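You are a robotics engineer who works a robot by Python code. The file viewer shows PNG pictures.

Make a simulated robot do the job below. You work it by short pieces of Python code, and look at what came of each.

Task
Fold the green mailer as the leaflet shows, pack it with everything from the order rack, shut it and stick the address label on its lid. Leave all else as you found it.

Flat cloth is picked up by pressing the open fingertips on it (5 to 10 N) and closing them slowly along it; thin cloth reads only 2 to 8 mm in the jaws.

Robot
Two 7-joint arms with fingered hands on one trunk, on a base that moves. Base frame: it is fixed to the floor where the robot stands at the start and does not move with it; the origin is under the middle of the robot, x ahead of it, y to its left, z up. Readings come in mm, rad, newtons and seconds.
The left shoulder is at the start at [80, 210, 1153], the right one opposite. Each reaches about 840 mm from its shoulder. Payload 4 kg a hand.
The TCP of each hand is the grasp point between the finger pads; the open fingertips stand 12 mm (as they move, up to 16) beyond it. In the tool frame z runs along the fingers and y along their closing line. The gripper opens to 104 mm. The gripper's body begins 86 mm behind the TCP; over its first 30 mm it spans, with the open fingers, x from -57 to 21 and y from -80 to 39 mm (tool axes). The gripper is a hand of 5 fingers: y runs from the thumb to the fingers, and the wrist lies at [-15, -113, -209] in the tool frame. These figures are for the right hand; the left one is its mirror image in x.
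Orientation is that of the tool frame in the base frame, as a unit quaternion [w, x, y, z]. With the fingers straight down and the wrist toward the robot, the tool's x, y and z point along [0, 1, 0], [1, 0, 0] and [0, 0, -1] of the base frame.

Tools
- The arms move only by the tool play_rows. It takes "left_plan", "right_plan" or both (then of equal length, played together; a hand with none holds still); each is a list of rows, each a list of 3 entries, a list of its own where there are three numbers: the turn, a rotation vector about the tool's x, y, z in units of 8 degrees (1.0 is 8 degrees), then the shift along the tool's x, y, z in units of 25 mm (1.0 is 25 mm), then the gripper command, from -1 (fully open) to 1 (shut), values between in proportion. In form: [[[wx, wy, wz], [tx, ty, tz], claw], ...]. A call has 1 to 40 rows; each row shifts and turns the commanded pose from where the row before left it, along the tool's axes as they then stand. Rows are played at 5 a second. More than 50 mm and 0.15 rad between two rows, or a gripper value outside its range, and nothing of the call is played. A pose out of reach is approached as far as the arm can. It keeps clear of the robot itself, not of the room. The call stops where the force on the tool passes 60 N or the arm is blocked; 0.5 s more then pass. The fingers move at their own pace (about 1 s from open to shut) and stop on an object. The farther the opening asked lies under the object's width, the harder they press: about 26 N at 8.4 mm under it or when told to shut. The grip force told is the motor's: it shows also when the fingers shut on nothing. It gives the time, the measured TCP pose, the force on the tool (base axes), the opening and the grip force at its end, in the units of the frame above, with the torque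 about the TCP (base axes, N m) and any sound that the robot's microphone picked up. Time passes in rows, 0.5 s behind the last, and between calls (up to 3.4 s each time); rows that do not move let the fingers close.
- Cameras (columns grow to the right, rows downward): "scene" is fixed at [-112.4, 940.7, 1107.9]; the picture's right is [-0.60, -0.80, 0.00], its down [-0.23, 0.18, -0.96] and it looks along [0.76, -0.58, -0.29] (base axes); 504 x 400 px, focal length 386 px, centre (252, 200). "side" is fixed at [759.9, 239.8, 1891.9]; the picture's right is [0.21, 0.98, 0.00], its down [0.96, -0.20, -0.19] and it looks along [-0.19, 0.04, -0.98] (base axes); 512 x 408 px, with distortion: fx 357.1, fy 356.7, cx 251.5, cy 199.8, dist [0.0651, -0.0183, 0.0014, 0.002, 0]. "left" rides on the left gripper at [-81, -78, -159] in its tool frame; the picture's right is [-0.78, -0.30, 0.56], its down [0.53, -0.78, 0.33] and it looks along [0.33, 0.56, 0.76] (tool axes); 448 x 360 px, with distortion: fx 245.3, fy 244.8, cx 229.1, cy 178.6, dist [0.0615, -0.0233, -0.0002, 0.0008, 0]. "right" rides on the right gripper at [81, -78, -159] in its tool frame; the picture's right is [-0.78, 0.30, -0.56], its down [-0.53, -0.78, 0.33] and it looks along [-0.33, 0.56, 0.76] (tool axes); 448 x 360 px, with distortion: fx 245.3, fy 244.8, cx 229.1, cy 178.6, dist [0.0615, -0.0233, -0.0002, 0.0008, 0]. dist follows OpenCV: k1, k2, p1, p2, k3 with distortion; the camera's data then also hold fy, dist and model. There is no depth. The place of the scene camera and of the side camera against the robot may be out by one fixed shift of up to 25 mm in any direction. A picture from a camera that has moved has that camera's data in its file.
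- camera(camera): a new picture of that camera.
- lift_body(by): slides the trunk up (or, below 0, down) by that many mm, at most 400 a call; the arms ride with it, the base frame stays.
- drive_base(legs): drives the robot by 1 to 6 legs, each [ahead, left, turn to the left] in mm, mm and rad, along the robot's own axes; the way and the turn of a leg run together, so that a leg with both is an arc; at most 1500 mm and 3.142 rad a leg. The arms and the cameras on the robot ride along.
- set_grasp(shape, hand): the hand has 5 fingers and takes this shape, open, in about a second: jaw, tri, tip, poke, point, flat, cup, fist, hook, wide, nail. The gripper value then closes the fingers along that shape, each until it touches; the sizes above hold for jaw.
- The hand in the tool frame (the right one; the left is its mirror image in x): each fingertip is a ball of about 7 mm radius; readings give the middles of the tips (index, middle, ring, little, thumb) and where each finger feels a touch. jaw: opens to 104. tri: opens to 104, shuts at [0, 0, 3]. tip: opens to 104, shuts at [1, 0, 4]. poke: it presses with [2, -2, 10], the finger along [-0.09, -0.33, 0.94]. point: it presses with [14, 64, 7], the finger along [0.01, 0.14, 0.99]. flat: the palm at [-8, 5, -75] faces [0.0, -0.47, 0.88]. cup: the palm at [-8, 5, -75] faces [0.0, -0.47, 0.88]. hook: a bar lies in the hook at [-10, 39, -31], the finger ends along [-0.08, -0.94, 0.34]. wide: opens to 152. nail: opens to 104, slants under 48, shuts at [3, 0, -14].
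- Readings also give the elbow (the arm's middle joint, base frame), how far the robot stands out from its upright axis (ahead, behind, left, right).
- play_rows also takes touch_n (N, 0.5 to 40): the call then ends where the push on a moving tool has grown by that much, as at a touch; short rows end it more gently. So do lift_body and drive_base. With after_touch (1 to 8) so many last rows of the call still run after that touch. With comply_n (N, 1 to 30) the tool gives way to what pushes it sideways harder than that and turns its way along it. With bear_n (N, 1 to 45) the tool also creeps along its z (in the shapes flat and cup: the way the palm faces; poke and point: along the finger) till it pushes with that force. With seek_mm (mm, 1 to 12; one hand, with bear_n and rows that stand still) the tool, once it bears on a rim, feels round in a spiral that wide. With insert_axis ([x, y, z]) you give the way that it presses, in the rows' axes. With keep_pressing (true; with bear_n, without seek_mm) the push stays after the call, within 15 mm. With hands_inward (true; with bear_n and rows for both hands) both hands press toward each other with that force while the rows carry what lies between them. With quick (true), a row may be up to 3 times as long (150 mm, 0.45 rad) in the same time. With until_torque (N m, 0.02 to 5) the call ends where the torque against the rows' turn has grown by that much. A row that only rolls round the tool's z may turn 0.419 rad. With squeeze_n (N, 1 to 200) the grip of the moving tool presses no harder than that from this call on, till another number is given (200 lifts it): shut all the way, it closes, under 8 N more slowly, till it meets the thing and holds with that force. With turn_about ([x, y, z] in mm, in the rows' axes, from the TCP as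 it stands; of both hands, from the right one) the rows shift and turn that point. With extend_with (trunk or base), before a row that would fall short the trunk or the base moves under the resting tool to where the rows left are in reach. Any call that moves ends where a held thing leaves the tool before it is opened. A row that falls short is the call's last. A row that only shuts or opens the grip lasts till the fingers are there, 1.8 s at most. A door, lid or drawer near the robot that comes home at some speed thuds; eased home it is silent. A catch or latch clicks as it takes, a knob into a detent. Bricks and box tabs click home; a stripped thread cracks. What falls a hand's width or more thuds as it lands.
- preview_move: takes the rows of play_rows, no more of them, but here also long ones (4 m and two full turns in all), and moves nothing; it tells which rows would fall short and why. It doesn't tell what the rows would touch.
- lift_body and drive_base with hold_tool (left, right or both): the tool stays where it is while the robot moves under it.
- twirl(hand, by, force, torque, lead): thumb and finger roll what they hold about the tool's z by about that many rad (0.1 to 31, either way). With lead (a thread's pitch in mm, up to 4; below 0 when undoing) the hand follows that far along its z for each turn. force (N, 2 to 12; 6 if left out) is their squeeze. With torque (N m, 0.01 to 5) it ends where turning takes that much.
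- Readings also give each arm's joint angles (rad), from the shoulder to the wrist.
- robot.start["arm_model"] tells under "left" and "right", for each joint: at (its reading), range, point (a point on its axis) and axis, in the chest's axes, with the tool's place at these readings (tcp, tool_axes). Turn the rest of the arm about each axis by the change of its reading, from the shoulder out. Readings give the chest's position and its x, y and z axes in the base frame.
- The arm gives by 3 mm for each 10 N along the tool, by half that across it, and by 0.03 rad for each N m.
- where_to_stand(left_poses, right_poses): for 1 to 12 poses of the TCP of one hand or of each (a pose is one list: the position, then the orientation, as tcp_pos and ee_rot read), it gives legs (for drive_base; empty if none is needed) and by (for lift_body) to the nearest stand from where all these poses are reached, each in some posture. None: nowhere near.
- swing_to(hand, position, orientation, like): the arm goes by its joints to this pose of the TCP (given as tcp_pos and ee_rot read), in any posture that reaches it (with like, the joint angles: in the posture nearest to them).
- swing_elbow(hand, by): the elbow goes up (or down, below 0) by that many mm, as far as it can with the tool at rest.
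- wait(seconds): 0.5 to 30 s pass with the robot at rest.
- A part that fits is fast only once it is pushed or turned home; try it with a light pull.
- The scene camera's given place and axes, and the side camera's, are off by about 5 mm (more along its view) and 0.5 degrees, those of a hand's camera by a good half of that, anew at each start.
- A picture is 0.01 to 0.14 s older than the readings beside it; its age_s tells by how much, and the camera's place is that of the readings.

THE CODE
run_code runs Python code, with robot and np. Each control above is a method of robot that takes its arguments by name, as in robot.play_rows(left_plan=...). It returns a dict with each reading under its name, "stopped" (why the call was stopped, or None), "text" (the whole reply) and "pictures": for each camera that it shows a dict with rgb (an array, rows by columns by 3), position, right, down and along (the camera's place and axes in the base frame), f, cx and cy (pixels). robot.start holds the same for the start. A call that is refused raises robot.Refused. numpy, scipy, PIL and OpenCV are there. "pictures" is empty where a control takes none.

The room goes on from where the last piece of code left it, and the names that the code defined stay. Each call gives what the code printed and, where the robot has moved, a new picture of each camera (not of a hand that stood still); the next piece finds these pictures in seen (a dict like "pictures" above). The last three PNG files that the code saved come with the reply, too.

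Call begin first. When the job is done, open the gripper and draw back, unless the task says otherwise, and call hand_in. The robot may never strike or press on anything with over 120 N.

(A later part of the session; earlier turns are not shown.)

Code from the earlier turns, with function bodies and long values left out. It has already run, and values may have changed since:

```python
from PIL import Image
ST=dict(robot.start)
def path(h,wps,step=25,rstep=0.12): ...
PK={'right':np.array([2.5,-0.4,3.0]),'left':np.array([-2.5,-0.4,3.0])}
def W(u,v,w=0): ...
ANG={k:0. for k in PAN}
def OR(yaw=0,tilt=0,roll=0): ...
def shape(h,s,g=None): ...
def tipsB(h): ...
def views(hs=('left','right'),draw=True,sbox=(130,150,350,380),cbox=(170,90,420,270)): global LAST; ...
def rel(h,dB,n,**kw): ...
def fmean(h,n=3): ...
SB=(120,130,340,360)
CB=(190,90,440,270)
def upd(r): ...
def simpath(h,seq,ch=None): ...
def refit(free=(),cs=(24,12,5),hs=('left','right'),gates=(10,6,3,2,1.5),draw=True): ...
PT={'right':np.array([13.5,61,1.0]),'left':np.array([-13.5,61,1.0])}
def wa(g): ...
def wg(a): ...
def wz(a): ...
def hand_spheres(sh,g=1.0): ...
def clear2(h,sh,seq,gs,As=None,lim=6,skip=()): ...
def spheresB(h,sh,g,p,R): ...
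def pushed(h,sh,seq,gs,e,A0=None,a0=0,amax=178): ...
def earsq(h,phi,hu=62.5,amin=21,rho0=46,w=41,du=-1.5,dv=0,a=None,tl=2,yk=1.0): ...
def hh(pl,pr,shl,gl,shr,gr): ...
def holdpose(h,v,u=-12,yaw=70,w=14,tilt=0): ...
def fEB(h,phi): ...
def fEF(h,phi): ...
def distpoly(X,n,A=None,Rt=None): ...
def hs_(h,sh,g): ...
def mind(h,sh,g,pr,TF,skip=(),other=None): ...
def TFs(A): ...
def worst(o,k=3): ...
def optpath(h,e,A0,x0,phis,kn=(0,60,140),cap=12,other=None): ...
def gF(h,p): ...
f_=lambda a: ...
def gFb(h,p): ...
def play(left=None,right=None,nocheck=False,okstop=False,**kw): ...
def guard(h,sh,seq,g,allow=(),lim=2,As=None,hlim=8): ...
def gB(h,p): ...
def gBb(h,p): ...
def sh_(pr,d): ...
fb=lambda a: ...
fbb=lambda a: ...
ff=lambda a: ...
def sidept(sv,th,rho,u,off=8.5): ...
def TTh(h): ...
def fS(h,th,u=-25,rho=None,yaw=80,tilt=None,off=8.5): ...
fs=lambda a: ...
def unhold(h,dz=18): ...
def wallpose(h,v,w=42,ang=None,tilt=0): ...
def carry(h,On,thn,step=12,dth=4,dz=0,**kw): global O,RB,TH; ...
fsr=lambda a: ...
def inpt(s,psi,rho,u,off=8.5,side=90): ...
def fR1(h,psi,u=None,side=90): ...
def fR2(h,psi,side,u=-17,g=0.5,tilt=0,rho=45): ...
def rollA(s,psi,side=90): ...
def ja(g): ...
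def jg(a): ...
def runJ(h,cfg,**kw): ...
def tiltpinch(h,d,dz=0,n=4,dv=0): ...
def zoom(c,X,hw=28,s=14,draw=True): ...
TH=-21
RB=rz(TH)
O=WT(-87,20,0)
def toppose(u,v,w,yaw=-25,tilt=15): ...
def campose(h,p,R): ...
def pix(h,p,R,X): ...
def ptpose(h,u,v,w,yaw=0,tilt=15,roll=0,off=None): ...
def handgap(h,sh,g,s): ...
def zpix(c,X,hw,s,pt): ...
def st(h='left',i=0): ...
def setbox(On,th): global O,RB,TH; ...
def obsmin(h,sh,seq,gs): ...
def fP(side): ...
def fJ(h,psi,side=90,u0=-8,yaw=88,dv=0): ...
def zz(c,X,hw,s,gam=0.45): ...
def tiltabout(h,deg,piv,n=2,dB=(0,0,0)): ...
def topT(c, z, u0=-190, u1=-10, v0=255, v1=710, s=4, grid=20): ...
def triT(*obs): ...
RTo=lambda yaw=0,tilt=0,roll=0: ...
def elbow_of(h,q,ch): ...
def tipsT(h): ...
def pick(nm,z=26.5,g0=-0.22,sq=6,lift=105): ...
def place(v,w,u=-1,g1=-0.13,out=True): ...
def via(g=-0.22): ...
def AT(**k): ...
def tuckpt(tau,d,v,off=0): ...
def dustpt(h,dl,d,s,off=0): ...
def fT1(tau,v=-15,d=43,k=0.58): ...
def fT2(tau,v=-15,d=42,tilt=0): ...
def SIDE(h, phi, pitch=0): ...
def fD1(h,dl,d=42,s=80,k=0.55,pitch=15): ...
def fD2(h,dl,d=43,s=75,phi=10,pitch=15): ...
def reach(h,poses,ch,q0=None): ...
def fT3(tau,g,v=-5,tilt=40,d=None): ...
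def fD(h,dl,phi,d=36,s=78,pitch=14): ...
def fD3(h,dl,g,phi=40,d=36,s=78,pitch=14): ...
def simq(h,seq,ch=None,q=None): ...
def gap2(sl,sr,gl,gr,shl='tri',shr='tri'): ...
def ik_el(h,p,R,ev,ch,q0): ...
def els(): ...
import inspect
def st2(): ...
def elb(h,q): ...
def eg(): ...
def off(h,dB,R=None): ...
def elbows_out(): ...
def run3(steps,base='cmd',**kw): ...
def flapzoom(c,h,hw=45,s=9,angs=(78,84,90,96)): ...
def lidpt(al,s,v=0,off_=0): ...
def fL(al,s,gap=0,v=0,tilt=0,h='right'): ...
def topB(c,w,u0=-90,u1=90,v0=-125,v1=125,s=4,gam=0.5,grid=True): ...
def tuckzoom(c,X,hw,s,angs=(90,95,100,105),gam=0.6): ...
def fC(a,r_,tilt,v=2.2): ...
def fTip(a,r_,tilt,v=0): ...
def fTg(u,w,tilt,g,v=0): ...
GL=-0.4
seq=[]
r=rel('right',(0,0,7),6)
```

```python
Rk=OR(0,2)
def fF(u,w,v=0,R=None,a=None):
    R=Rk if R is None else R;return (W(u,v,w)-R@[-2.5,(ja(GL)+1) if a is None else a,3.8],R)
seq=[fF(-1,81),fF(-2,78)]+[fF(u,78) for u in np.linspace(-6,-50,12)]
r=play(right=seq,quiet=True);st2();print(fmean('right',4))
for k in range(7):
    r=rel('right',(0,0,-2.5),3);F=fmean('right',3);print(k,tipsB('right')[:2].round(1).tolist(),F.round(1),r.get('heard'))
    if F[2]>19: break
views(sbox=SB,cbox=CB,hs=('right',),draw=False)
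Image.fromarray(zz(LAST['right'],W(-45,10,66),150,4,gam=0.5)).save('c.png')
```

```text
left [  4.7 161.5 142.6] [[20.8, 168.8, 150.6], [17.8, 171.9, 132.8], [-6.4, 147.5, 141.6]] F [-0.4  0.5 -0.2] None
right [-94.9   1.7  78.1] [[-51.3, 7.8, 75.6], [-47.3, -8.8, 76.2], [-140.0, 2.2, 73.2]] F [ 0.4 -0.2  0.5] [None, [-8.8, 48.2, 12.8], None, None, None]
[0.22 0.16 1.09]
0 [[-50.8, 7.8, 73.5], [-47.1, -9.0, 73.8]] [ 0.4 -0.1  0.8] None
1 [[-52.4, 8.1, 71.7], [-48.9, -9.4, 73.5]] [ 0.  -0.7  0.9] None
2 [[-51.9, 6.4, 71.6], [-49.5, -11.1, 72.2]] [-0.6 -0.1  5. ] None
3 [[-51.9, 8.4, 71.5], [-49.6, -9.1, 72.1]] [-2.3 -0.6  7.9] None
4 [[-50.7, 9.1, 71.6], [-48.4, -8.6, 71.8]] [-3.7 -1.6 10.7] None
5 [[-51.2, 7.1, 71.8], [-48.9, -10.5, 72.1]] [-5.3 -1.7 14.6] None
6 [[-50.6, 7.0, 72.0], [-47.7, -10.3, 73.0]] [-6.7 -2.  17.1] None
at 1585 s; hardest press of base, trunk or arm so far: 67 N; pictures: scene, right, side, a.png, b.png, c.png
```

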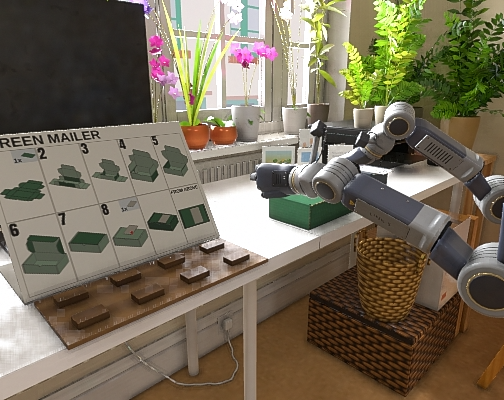

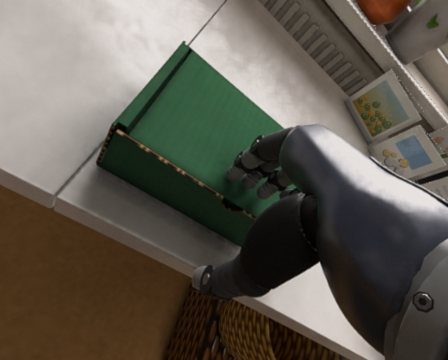

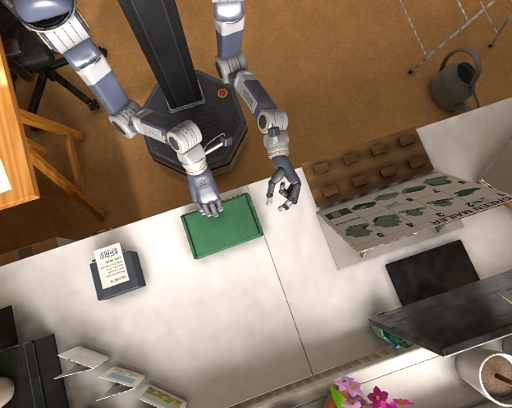

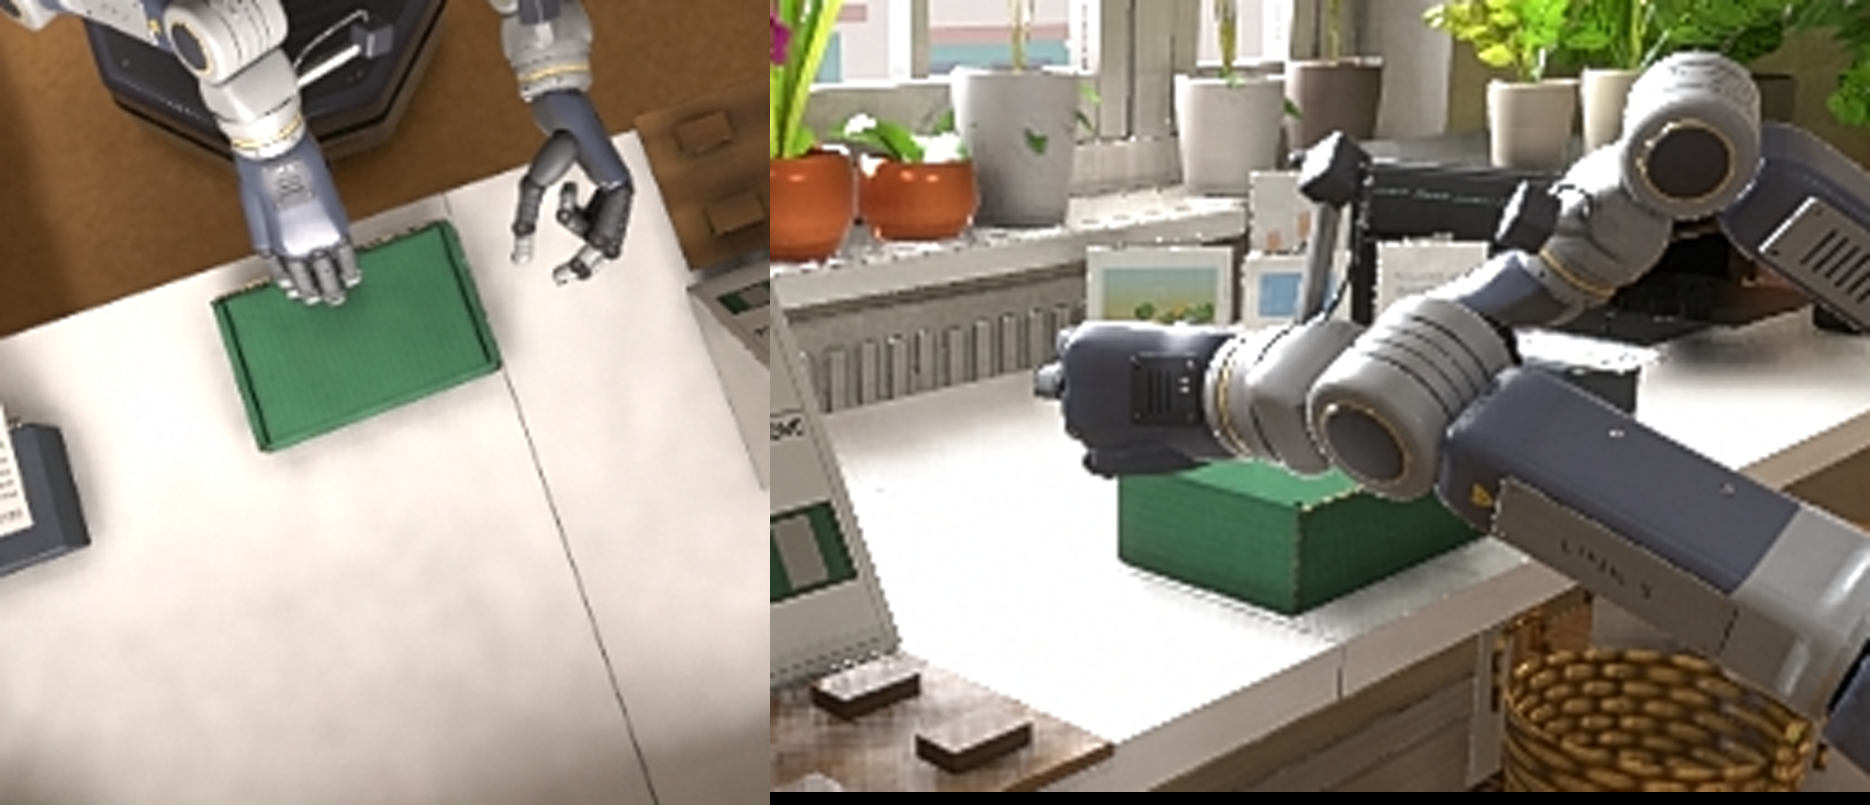

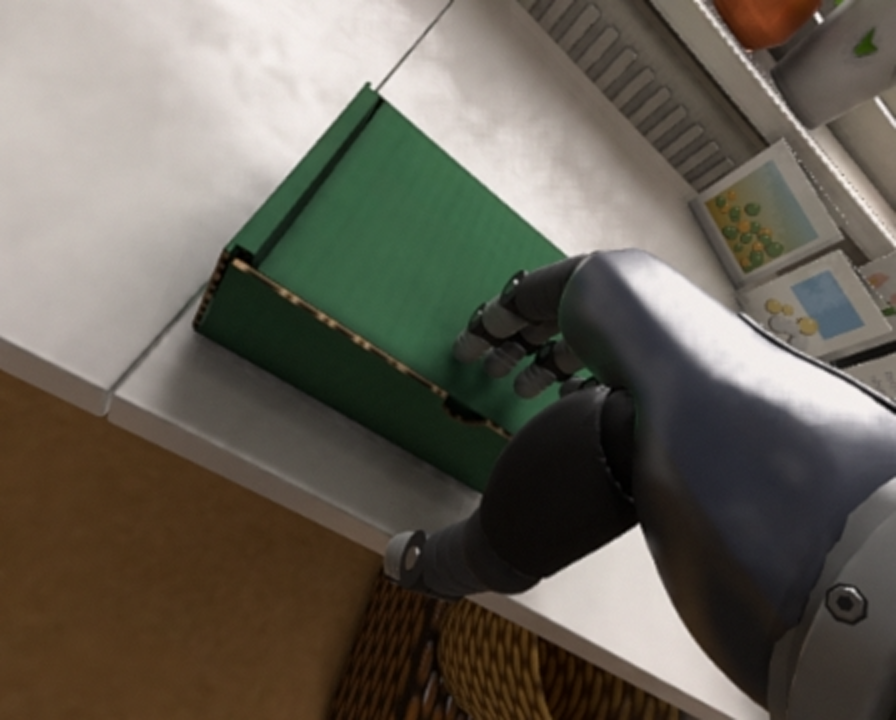

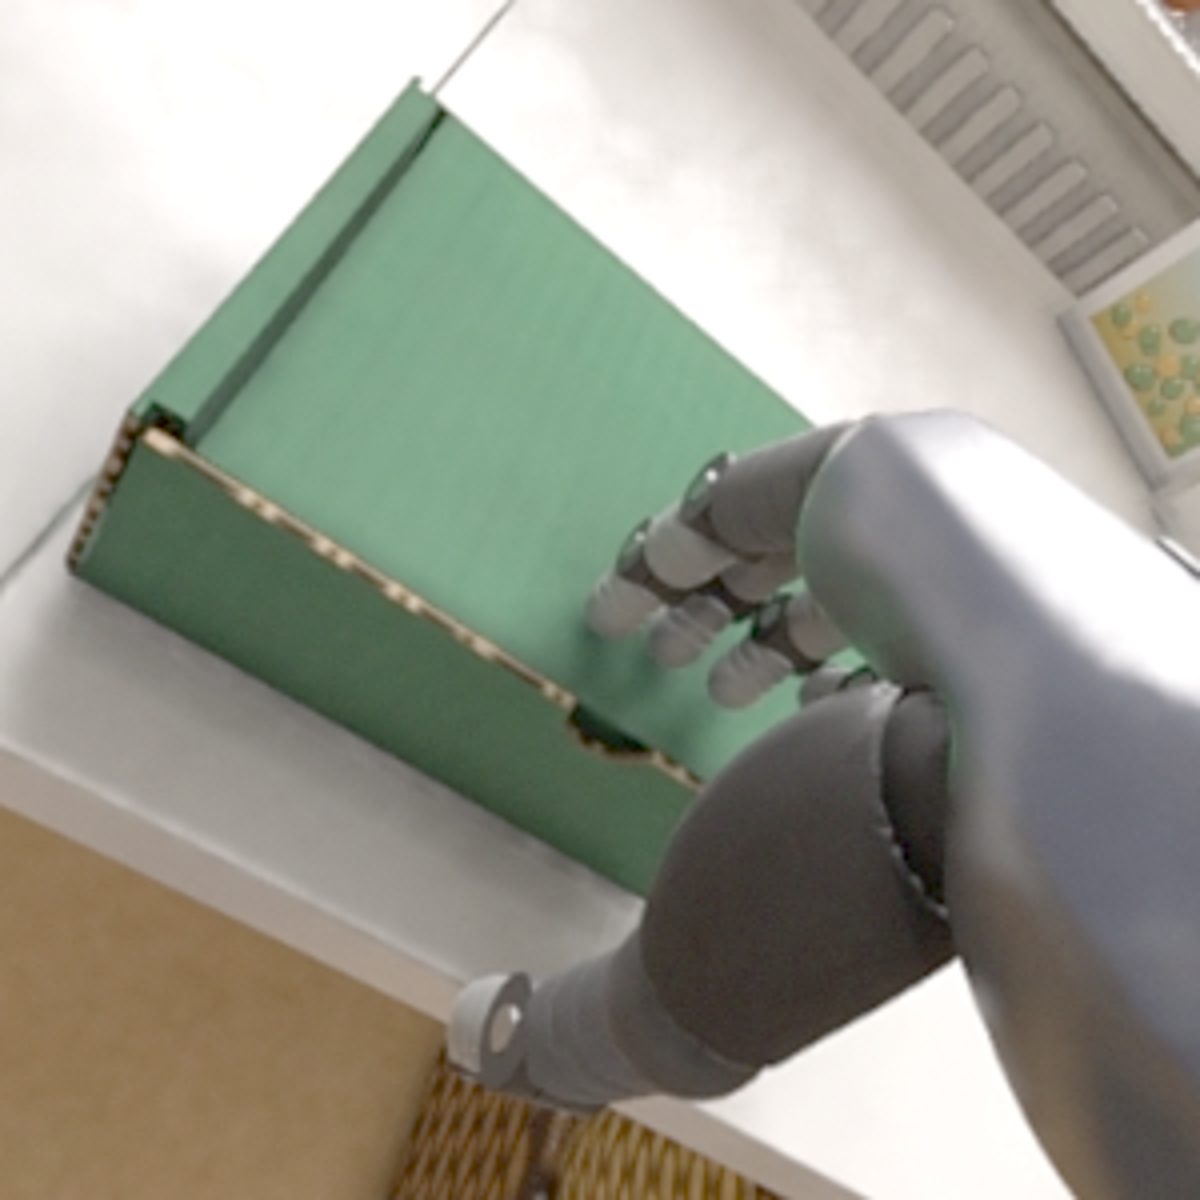

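```python
r=rel('right',(0,0,13),6);F=fmean('right',6);print(tipsB('right')[:2].round(1).tolist(),F.round(2),ST.get('right_touch'))
for k in range(4):
    r=rel('right',(0,0,4),3);F=fmean('right',8);print(k,tipsB('right')[:2].round(1).tolist(),F.round(2),ST.get('right_touch'))
views(sbox=SB,cbox=CB,hs=('right',),draw=False)
Image.fromarray(zz(LAST['right'],W(-45,10,66),150,4,gam=0.5)).save('c.png')
```

```text
[[-51.2, 7.3, 74.3], [-48.8, -9.8, 74.4]] [-0.3   0.09  0.61] [None, [-7.2, 47.5, 12.1], None, None, None]
0 [[-52.1, 8.4, 76.8], [-47.8, -8.5, 77.6]] [ 0.04 -0.1   0.76] [None, [-7.7, 48.1, 11.8], None, None, None]
1 [[-50.9, 6.9, 79.5], [-46.6, -10.0, 80.3]] [ 0.3  -0.11  0.49] [None, [-9.3, 47.0, 11.6], None, None, None]
2 [[-51.3, 8.6, 84.5], [-47.0, -8.3, 85.3]] [-0.29 -0.05  0.62] [None, [-7.9, 48.1, 11.5], None, None, None]
3 [[-52.2, 7.0, 86.8], [-47.9, -9.9, 87.6]] [0.26 0.12 0.11] [None, [-10.7, 48.2, 12.1], None, None, None]
at 1599 s; hardest press of base, trunk or arm so far: 67 N; pictures: scene, right, side, a.png, b.png, c.png
```

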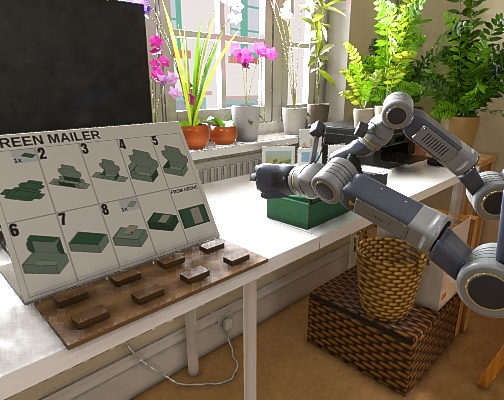

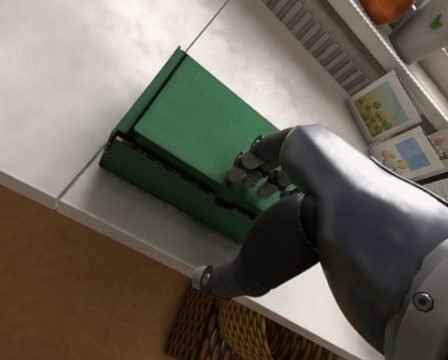

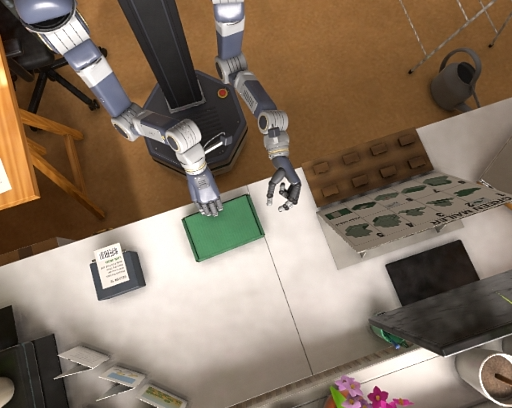

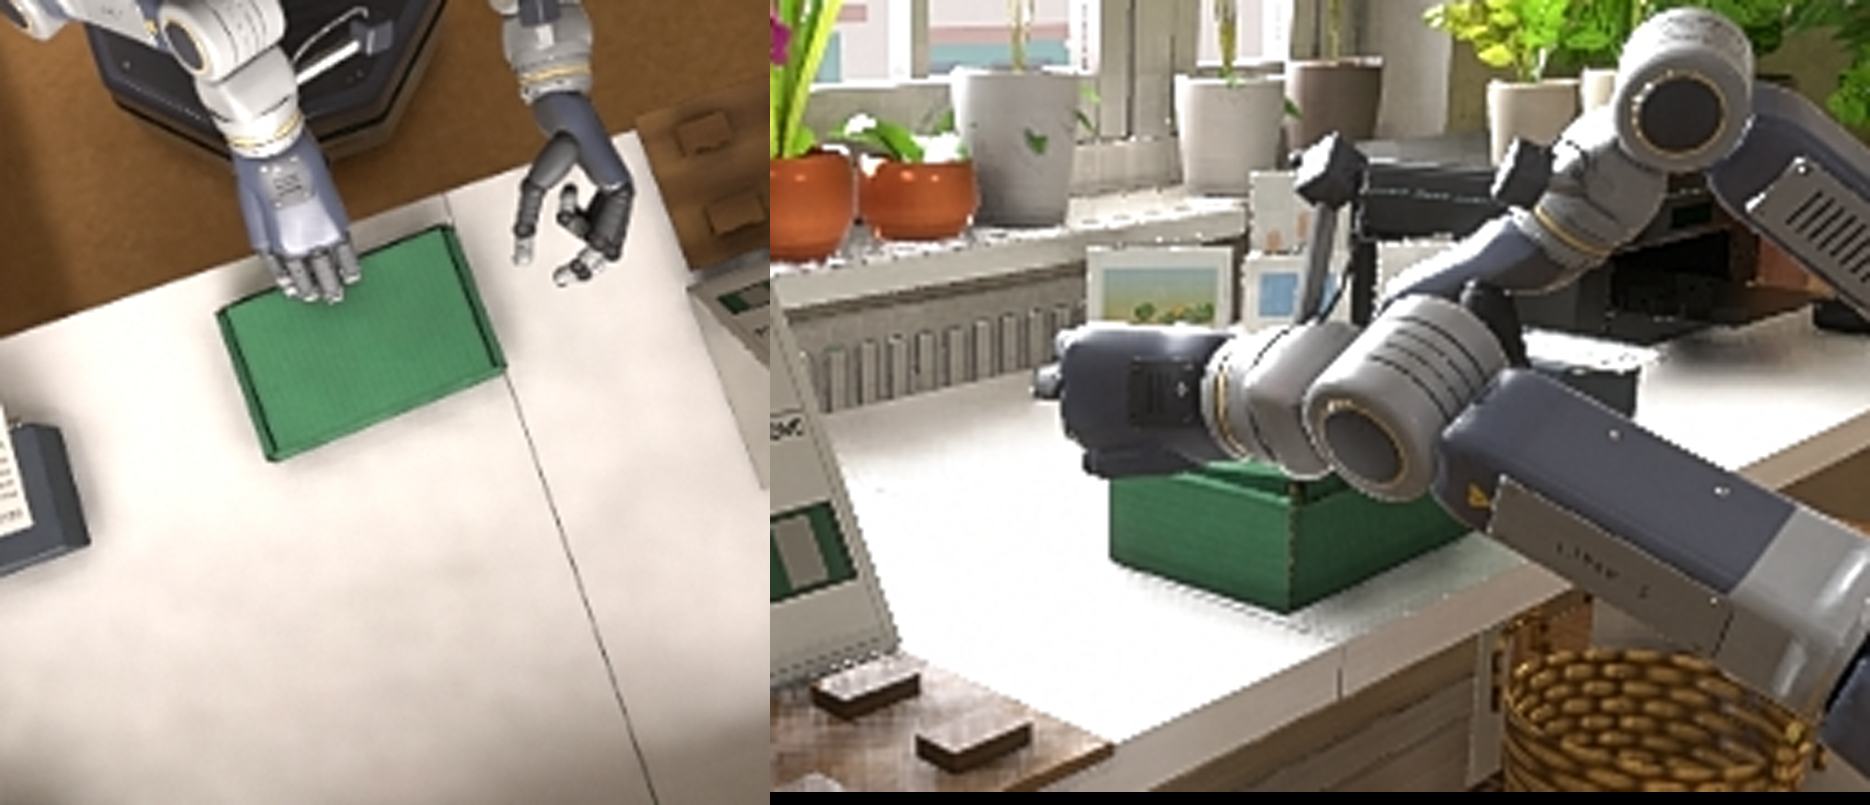

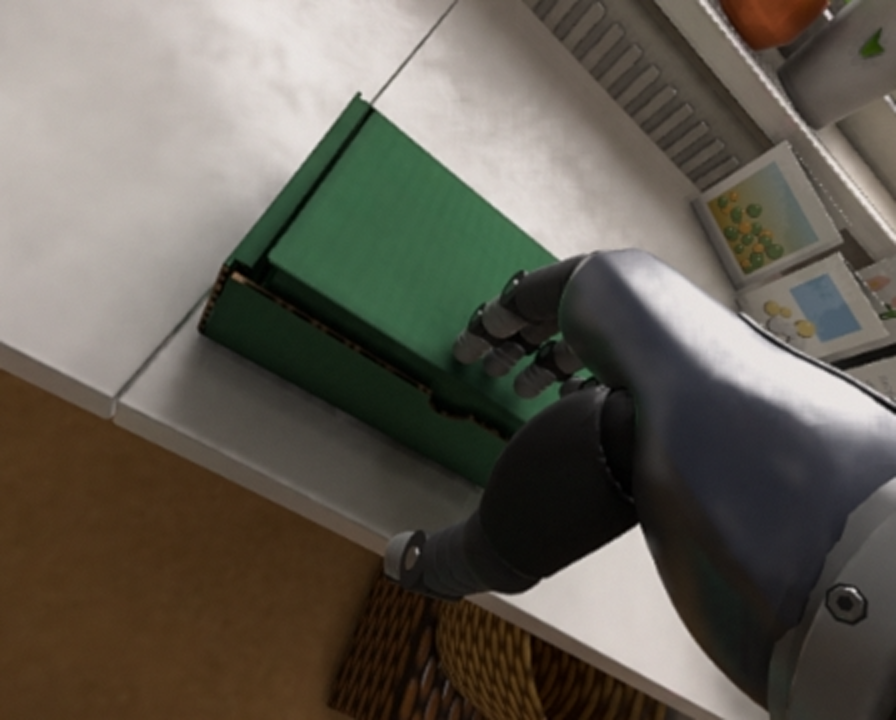

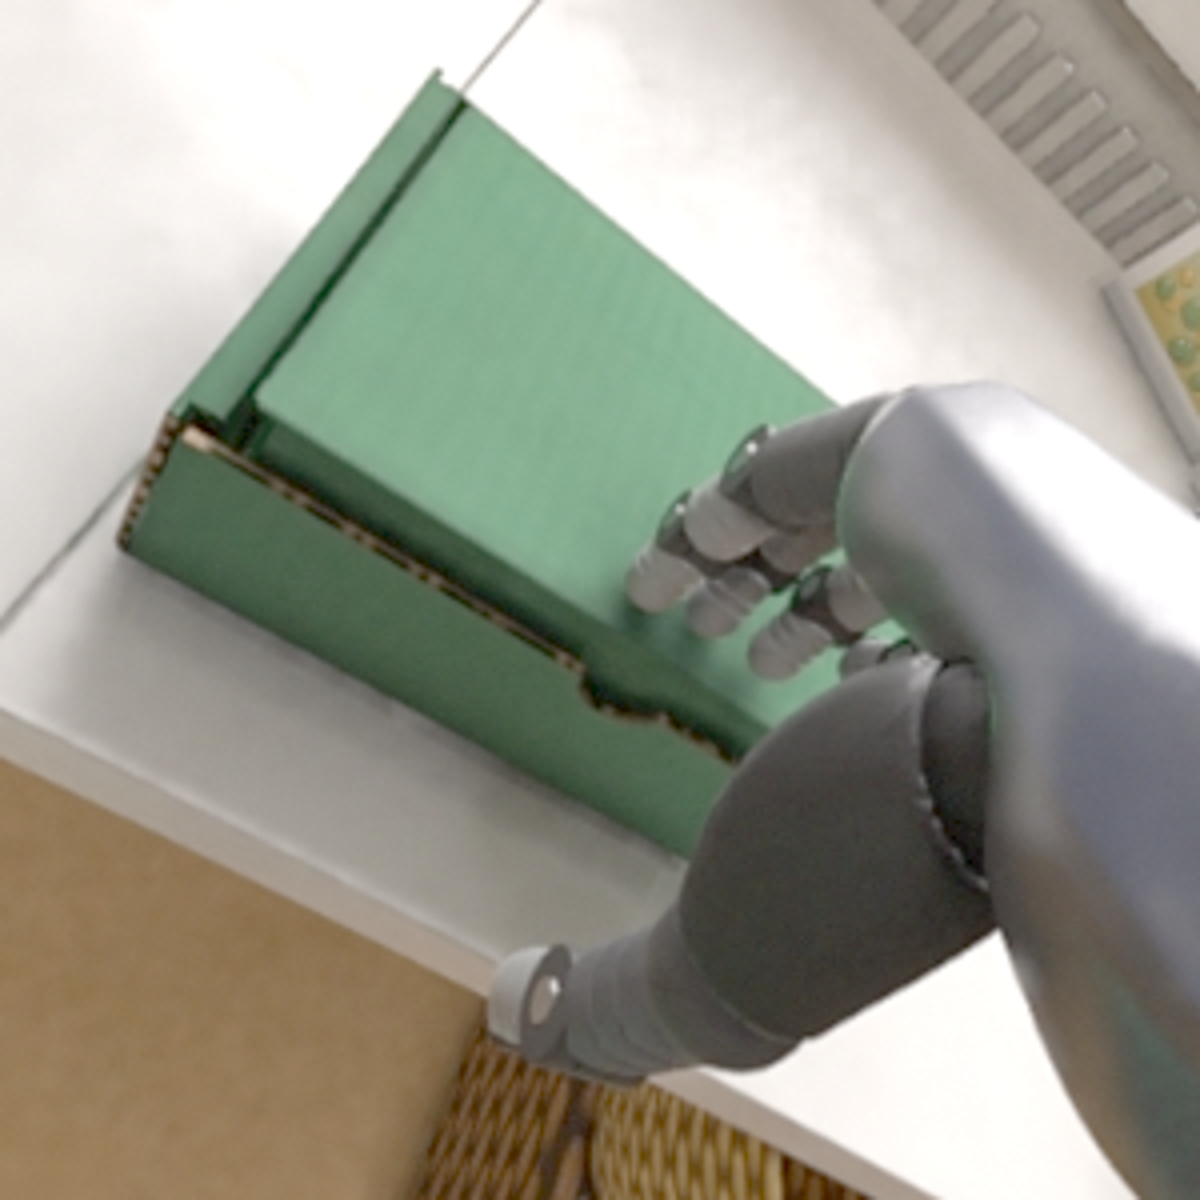

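```python
def wmean(h,s):
    r=upd(robot.wait(seconds=s));return (np.array(r[h+'_mean force'])@RB).round(3)
setbox(O+RB@np.array([6.5,0,0]),TH)
print('now',wmean('right',10),tipsB('right')[1].round(1))
r=rel('right',(3,0,-13),8);print(tipsB('right')[1].round(1))
for k in range(4): print(k,wmean('right',20),tipsB('right')[1].round(1),ST.get('right_touch'))
```

```text
now [0.07 0.06 0.45] [-55.5 -10.   88.1]
[-52.8  -9.9  75.5]
0 [-0.03 -0.02  0.7 ] [-51.9 -10.6  75.9] [None, [-7.6, 47.1, 12.5], None, None, None]
1 [-0.04  0.04  0.73] [-52.7  -9.   75.9] [None, [-7.9, 47.9, 12.7], None, None, None]
2 [-0.04  0.06  0.79] [-52.8  -9.1  76. ] [None, [-7.6, 47.4, 13.6], None, None, None]
3 [-0.07  0.02  0.75] [-53.1  -8.8  75.3] [None, [-8.1, 46.9, 12.4], None, None, None]
at 1691 s; hardest press of base, trunk or arm so far: 67 N; pictures: scene, right, side
```

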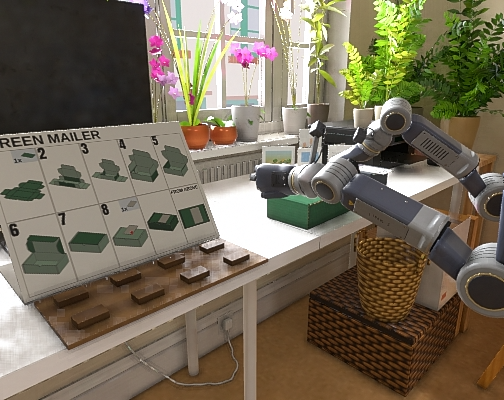

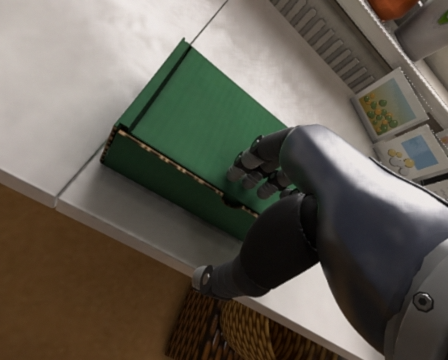

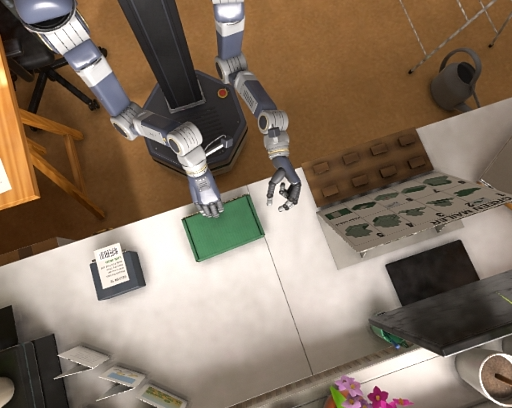

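```python
for k in range(5):
    r=rel('right',(3.5+1.2*k,0,13),5);print(k,wmean('right',6),tipsB('right')[1].round(1),ST.get('right_touch'))
    if ST.get('right_touch') is None: break
ANG.update(lid=70,front=88,back=89)
views(sbox=SB,cbox=CB,hs=('right',),draw=False)
Image.fromarray(zz(LAST['right'],W(-45,10,66),150,4,gam=0.5)).save('c.png')
```

```text
0 [0.02 0.03 0.42] [-48.9  -7.8  87.9] [None, [-10.1, 47.0, 12.6], None, None, None]
1 [0.   0.03 0.  ] [-47.3  -8.9  99.8] None
at 1705 s; hardest press of base, trunk or arm so far: 67 N; pictures: scene, right, side, a.png, b.png, c.png
```

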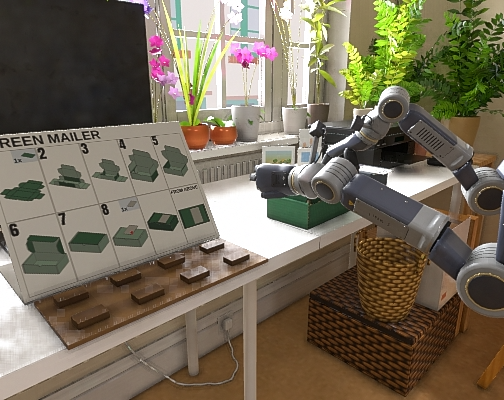

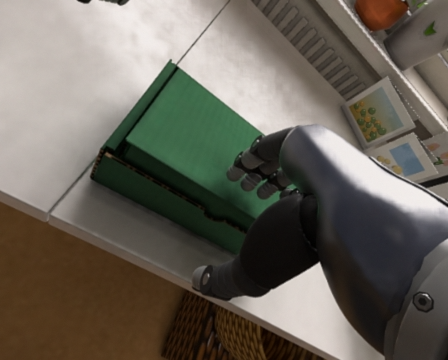

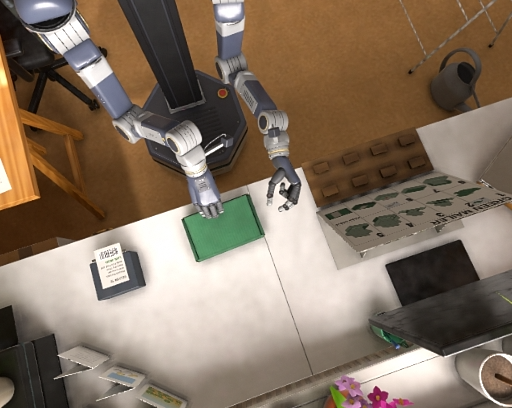

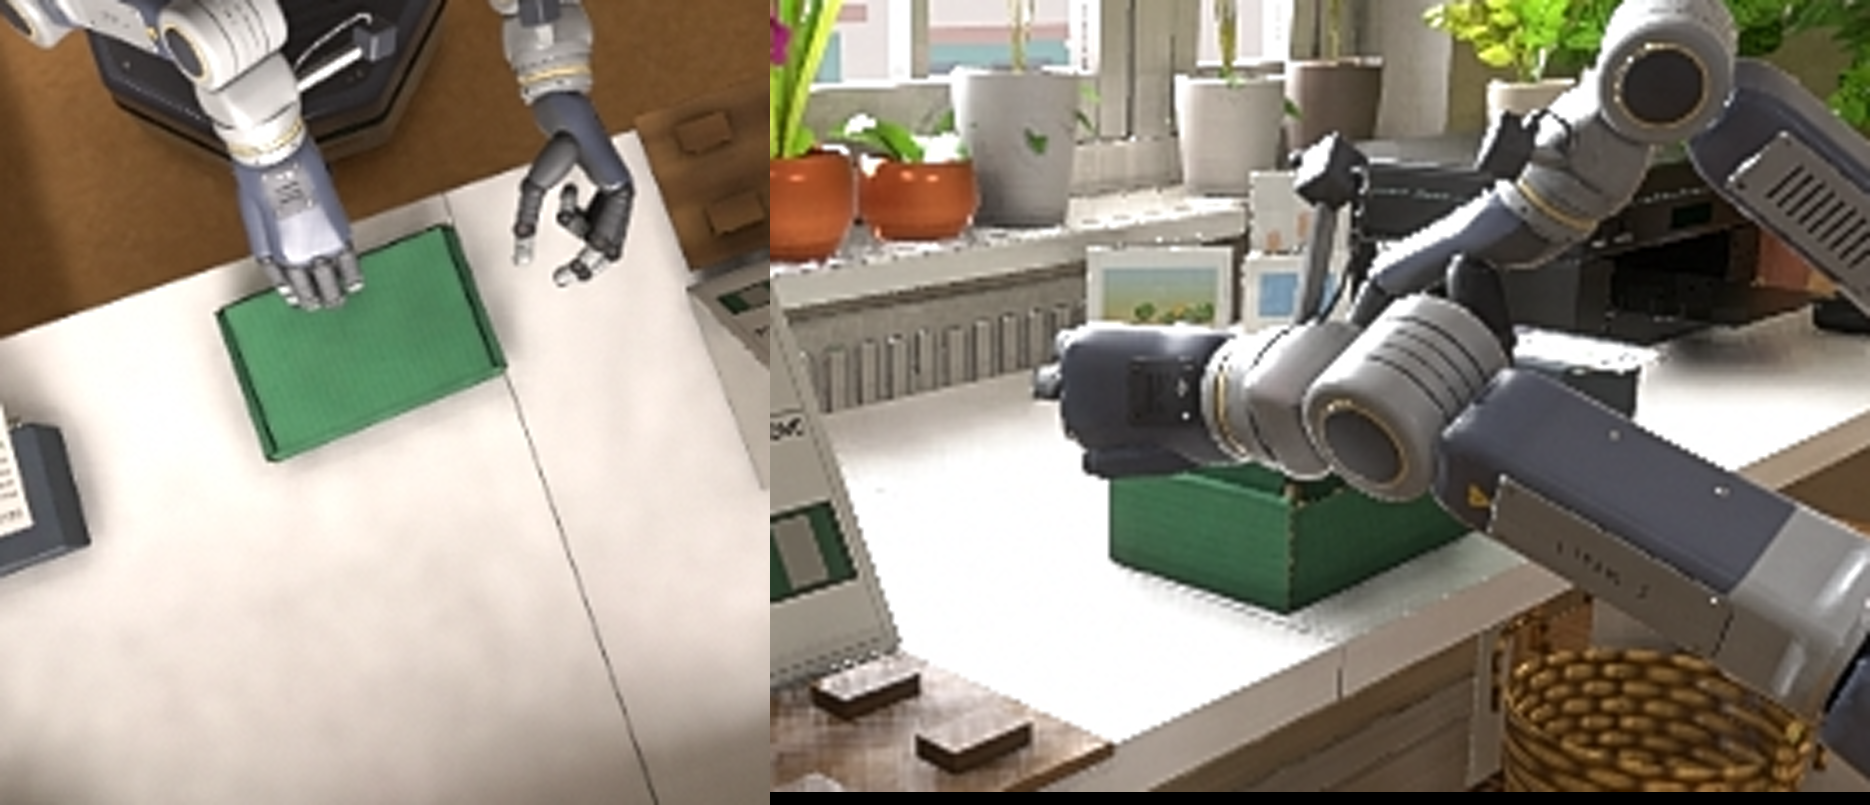

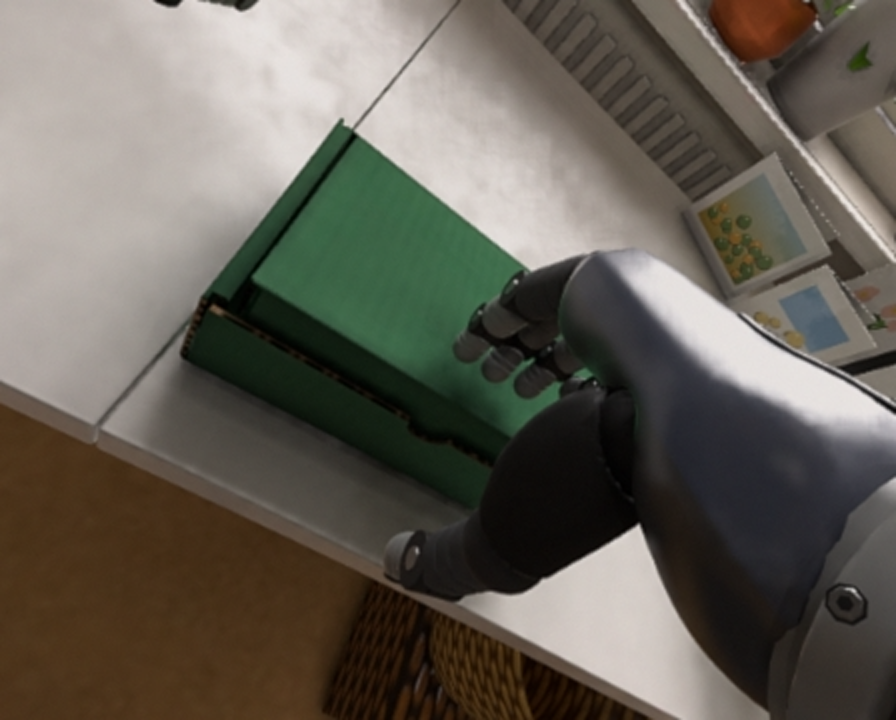

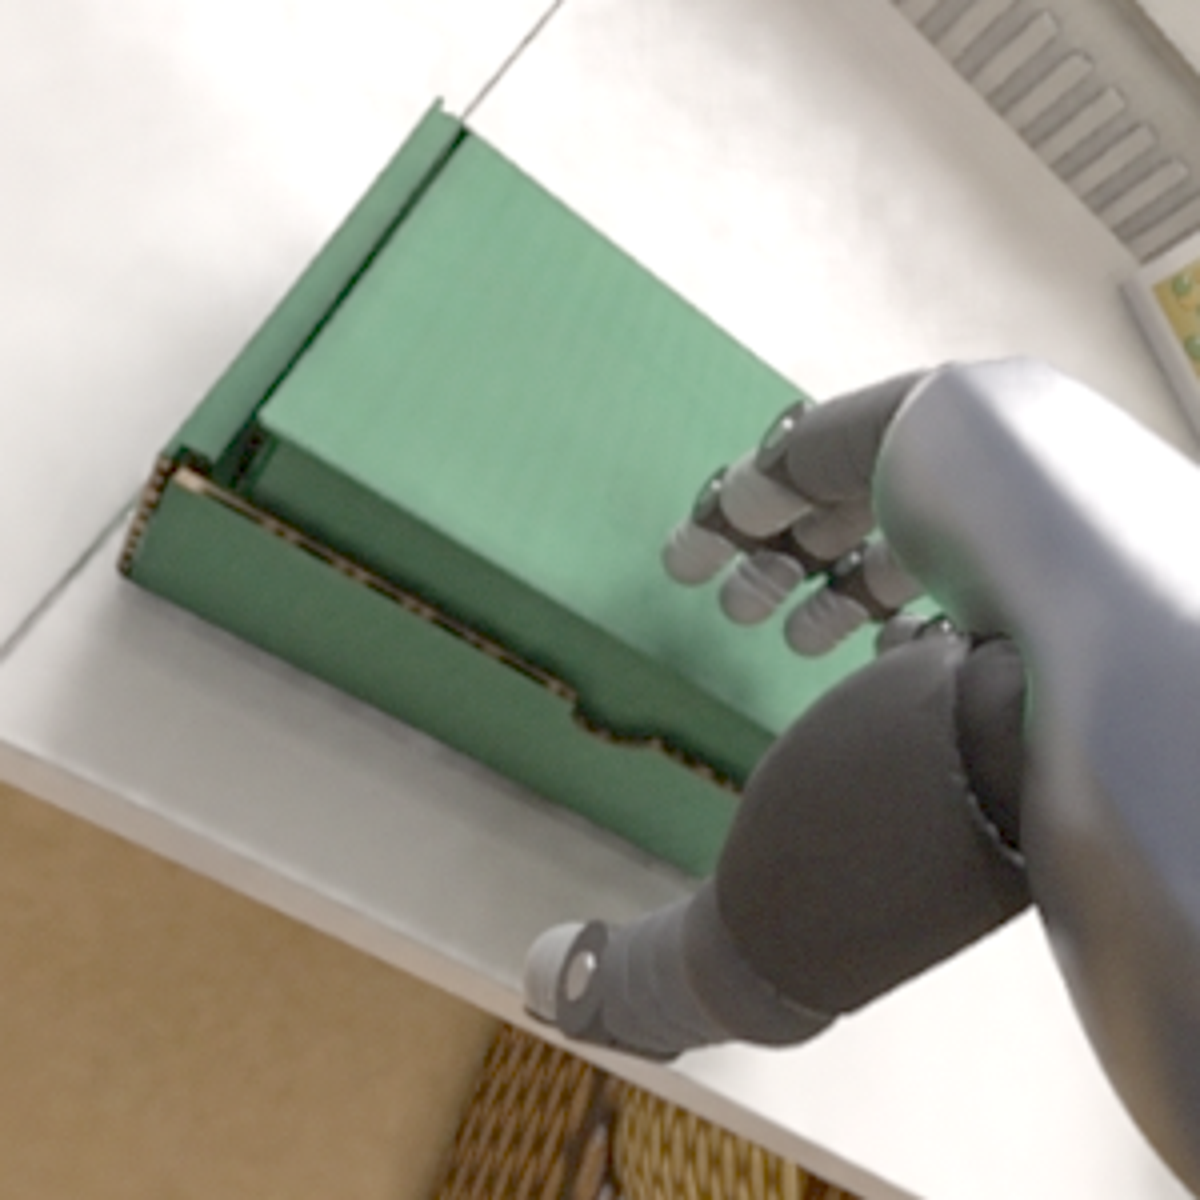

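```python
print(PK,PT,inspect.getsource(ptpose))
ANG.update(lid=81.5,front=89,back=89,tuck=97)
def fP(h,th,v,s=108,d=5.5,phi=30,pitch=25):
    # poke ball centre beside the flap; th = opening angle of the lid
    sv=1 if h=='left' else -1;R=SIDE(h,phi,pitch);t=np.radians(th)
    u=66-s*np.cos(t)-d*np.sin(t);w=67+s*np.sin(t)-d*np.cos(t)
    ball=np.array([2.6*(-sv),0.3,3.4])
    return (W(u,sv*v,w)-R@ball,R)
nm,C,r_=hand_spheres('poke',1);print([(n,c.round(0).tolist(),rr) for n,c,rr in zip(nm,C,r_) if 'tip' in n])
for h in('left','right'):
    ths=list(range(10,126,5));seq=[fP(h,t,106) for t in ths]
    print(h,clear2(h,'poke',seq,[1]*len(seq),[AT(lid=91-t) for t in ths],lim=10),obsmin(h,'poke',seq,[1]*len(seq)))
seqR=path('right',[off('right',(0,0,60)),(W(-40,-150,190),OR(20,15,0)),(fP('right',10,150)[0]+[0,0,50],fP('right',10,150)[1])])
guard('right','jaw',seqR,GL,lim=10);print(simpath('right',seqR),obsmin('right','jaw',seqR,[GL]*len(seqR)))
r=play(right=seqR,quiet=True)
shape('right','poke');shape('left','jaw');shape('left','poke');st2();eg()
refit(('lid',),cs=None,gates=(6,4,3,2,1.5))
```

```text
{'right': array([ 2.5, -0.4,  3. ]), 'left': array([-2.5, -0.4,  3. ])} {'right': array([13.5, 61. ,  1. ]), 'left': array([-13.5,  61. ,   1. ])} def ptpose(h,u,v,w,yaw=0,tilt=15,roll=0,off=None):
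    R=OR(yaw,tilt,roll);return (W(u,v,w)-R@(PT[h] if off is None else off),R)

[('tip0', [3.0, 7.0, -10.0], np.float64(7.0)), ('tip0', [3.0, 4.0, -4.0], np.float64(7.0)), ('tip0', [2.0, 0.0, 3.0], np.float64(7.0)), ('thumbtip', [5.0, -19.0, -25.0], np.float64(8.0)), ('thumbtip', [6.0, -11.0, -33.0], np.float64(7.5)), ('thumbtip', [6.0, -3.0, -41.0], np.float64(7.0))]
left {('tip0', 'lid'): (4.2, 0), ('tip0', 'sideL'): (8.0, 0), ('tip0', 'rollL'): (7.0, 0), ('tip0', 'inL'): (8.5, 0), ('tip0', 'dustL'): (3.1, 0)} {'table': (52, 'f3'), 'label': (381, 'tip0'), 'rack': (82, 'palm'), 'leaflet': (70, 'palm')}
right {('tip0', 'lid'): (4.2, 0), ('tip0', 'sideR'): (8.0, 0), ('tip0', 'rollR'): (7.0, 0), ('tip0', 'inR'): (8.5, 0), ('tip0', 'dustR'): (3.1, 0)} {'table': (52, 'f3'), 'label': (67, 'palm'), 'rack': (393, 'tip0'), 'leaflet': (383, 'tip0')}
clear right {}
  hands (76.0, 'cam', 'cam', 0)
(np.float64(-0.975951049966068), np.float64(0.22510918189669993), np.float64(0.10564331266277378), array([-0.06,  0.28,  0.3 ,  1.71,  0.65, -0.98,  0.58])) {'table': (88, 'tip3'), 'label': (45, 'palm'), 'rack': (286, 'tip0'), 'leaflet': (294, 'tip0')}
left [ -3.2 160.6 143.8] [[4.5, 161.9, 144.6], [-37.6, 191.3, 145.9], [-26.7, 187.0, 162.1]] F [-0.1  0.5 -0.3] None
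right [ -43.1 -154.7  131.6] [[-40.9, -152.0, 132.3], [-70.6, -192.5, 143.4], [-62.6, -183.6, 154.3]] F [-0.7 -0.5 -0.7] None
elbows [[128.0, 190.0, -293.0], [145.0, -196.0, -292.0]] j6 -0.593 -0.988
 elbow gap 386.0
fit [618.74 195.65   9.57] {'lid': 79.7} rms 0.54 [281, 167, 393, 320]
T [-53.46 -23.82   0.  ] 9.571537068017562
at 1714 s; hardest press of base, trunk or arm so far: 67 N; pictures: scene, right, left, side, a.png, b.png
```

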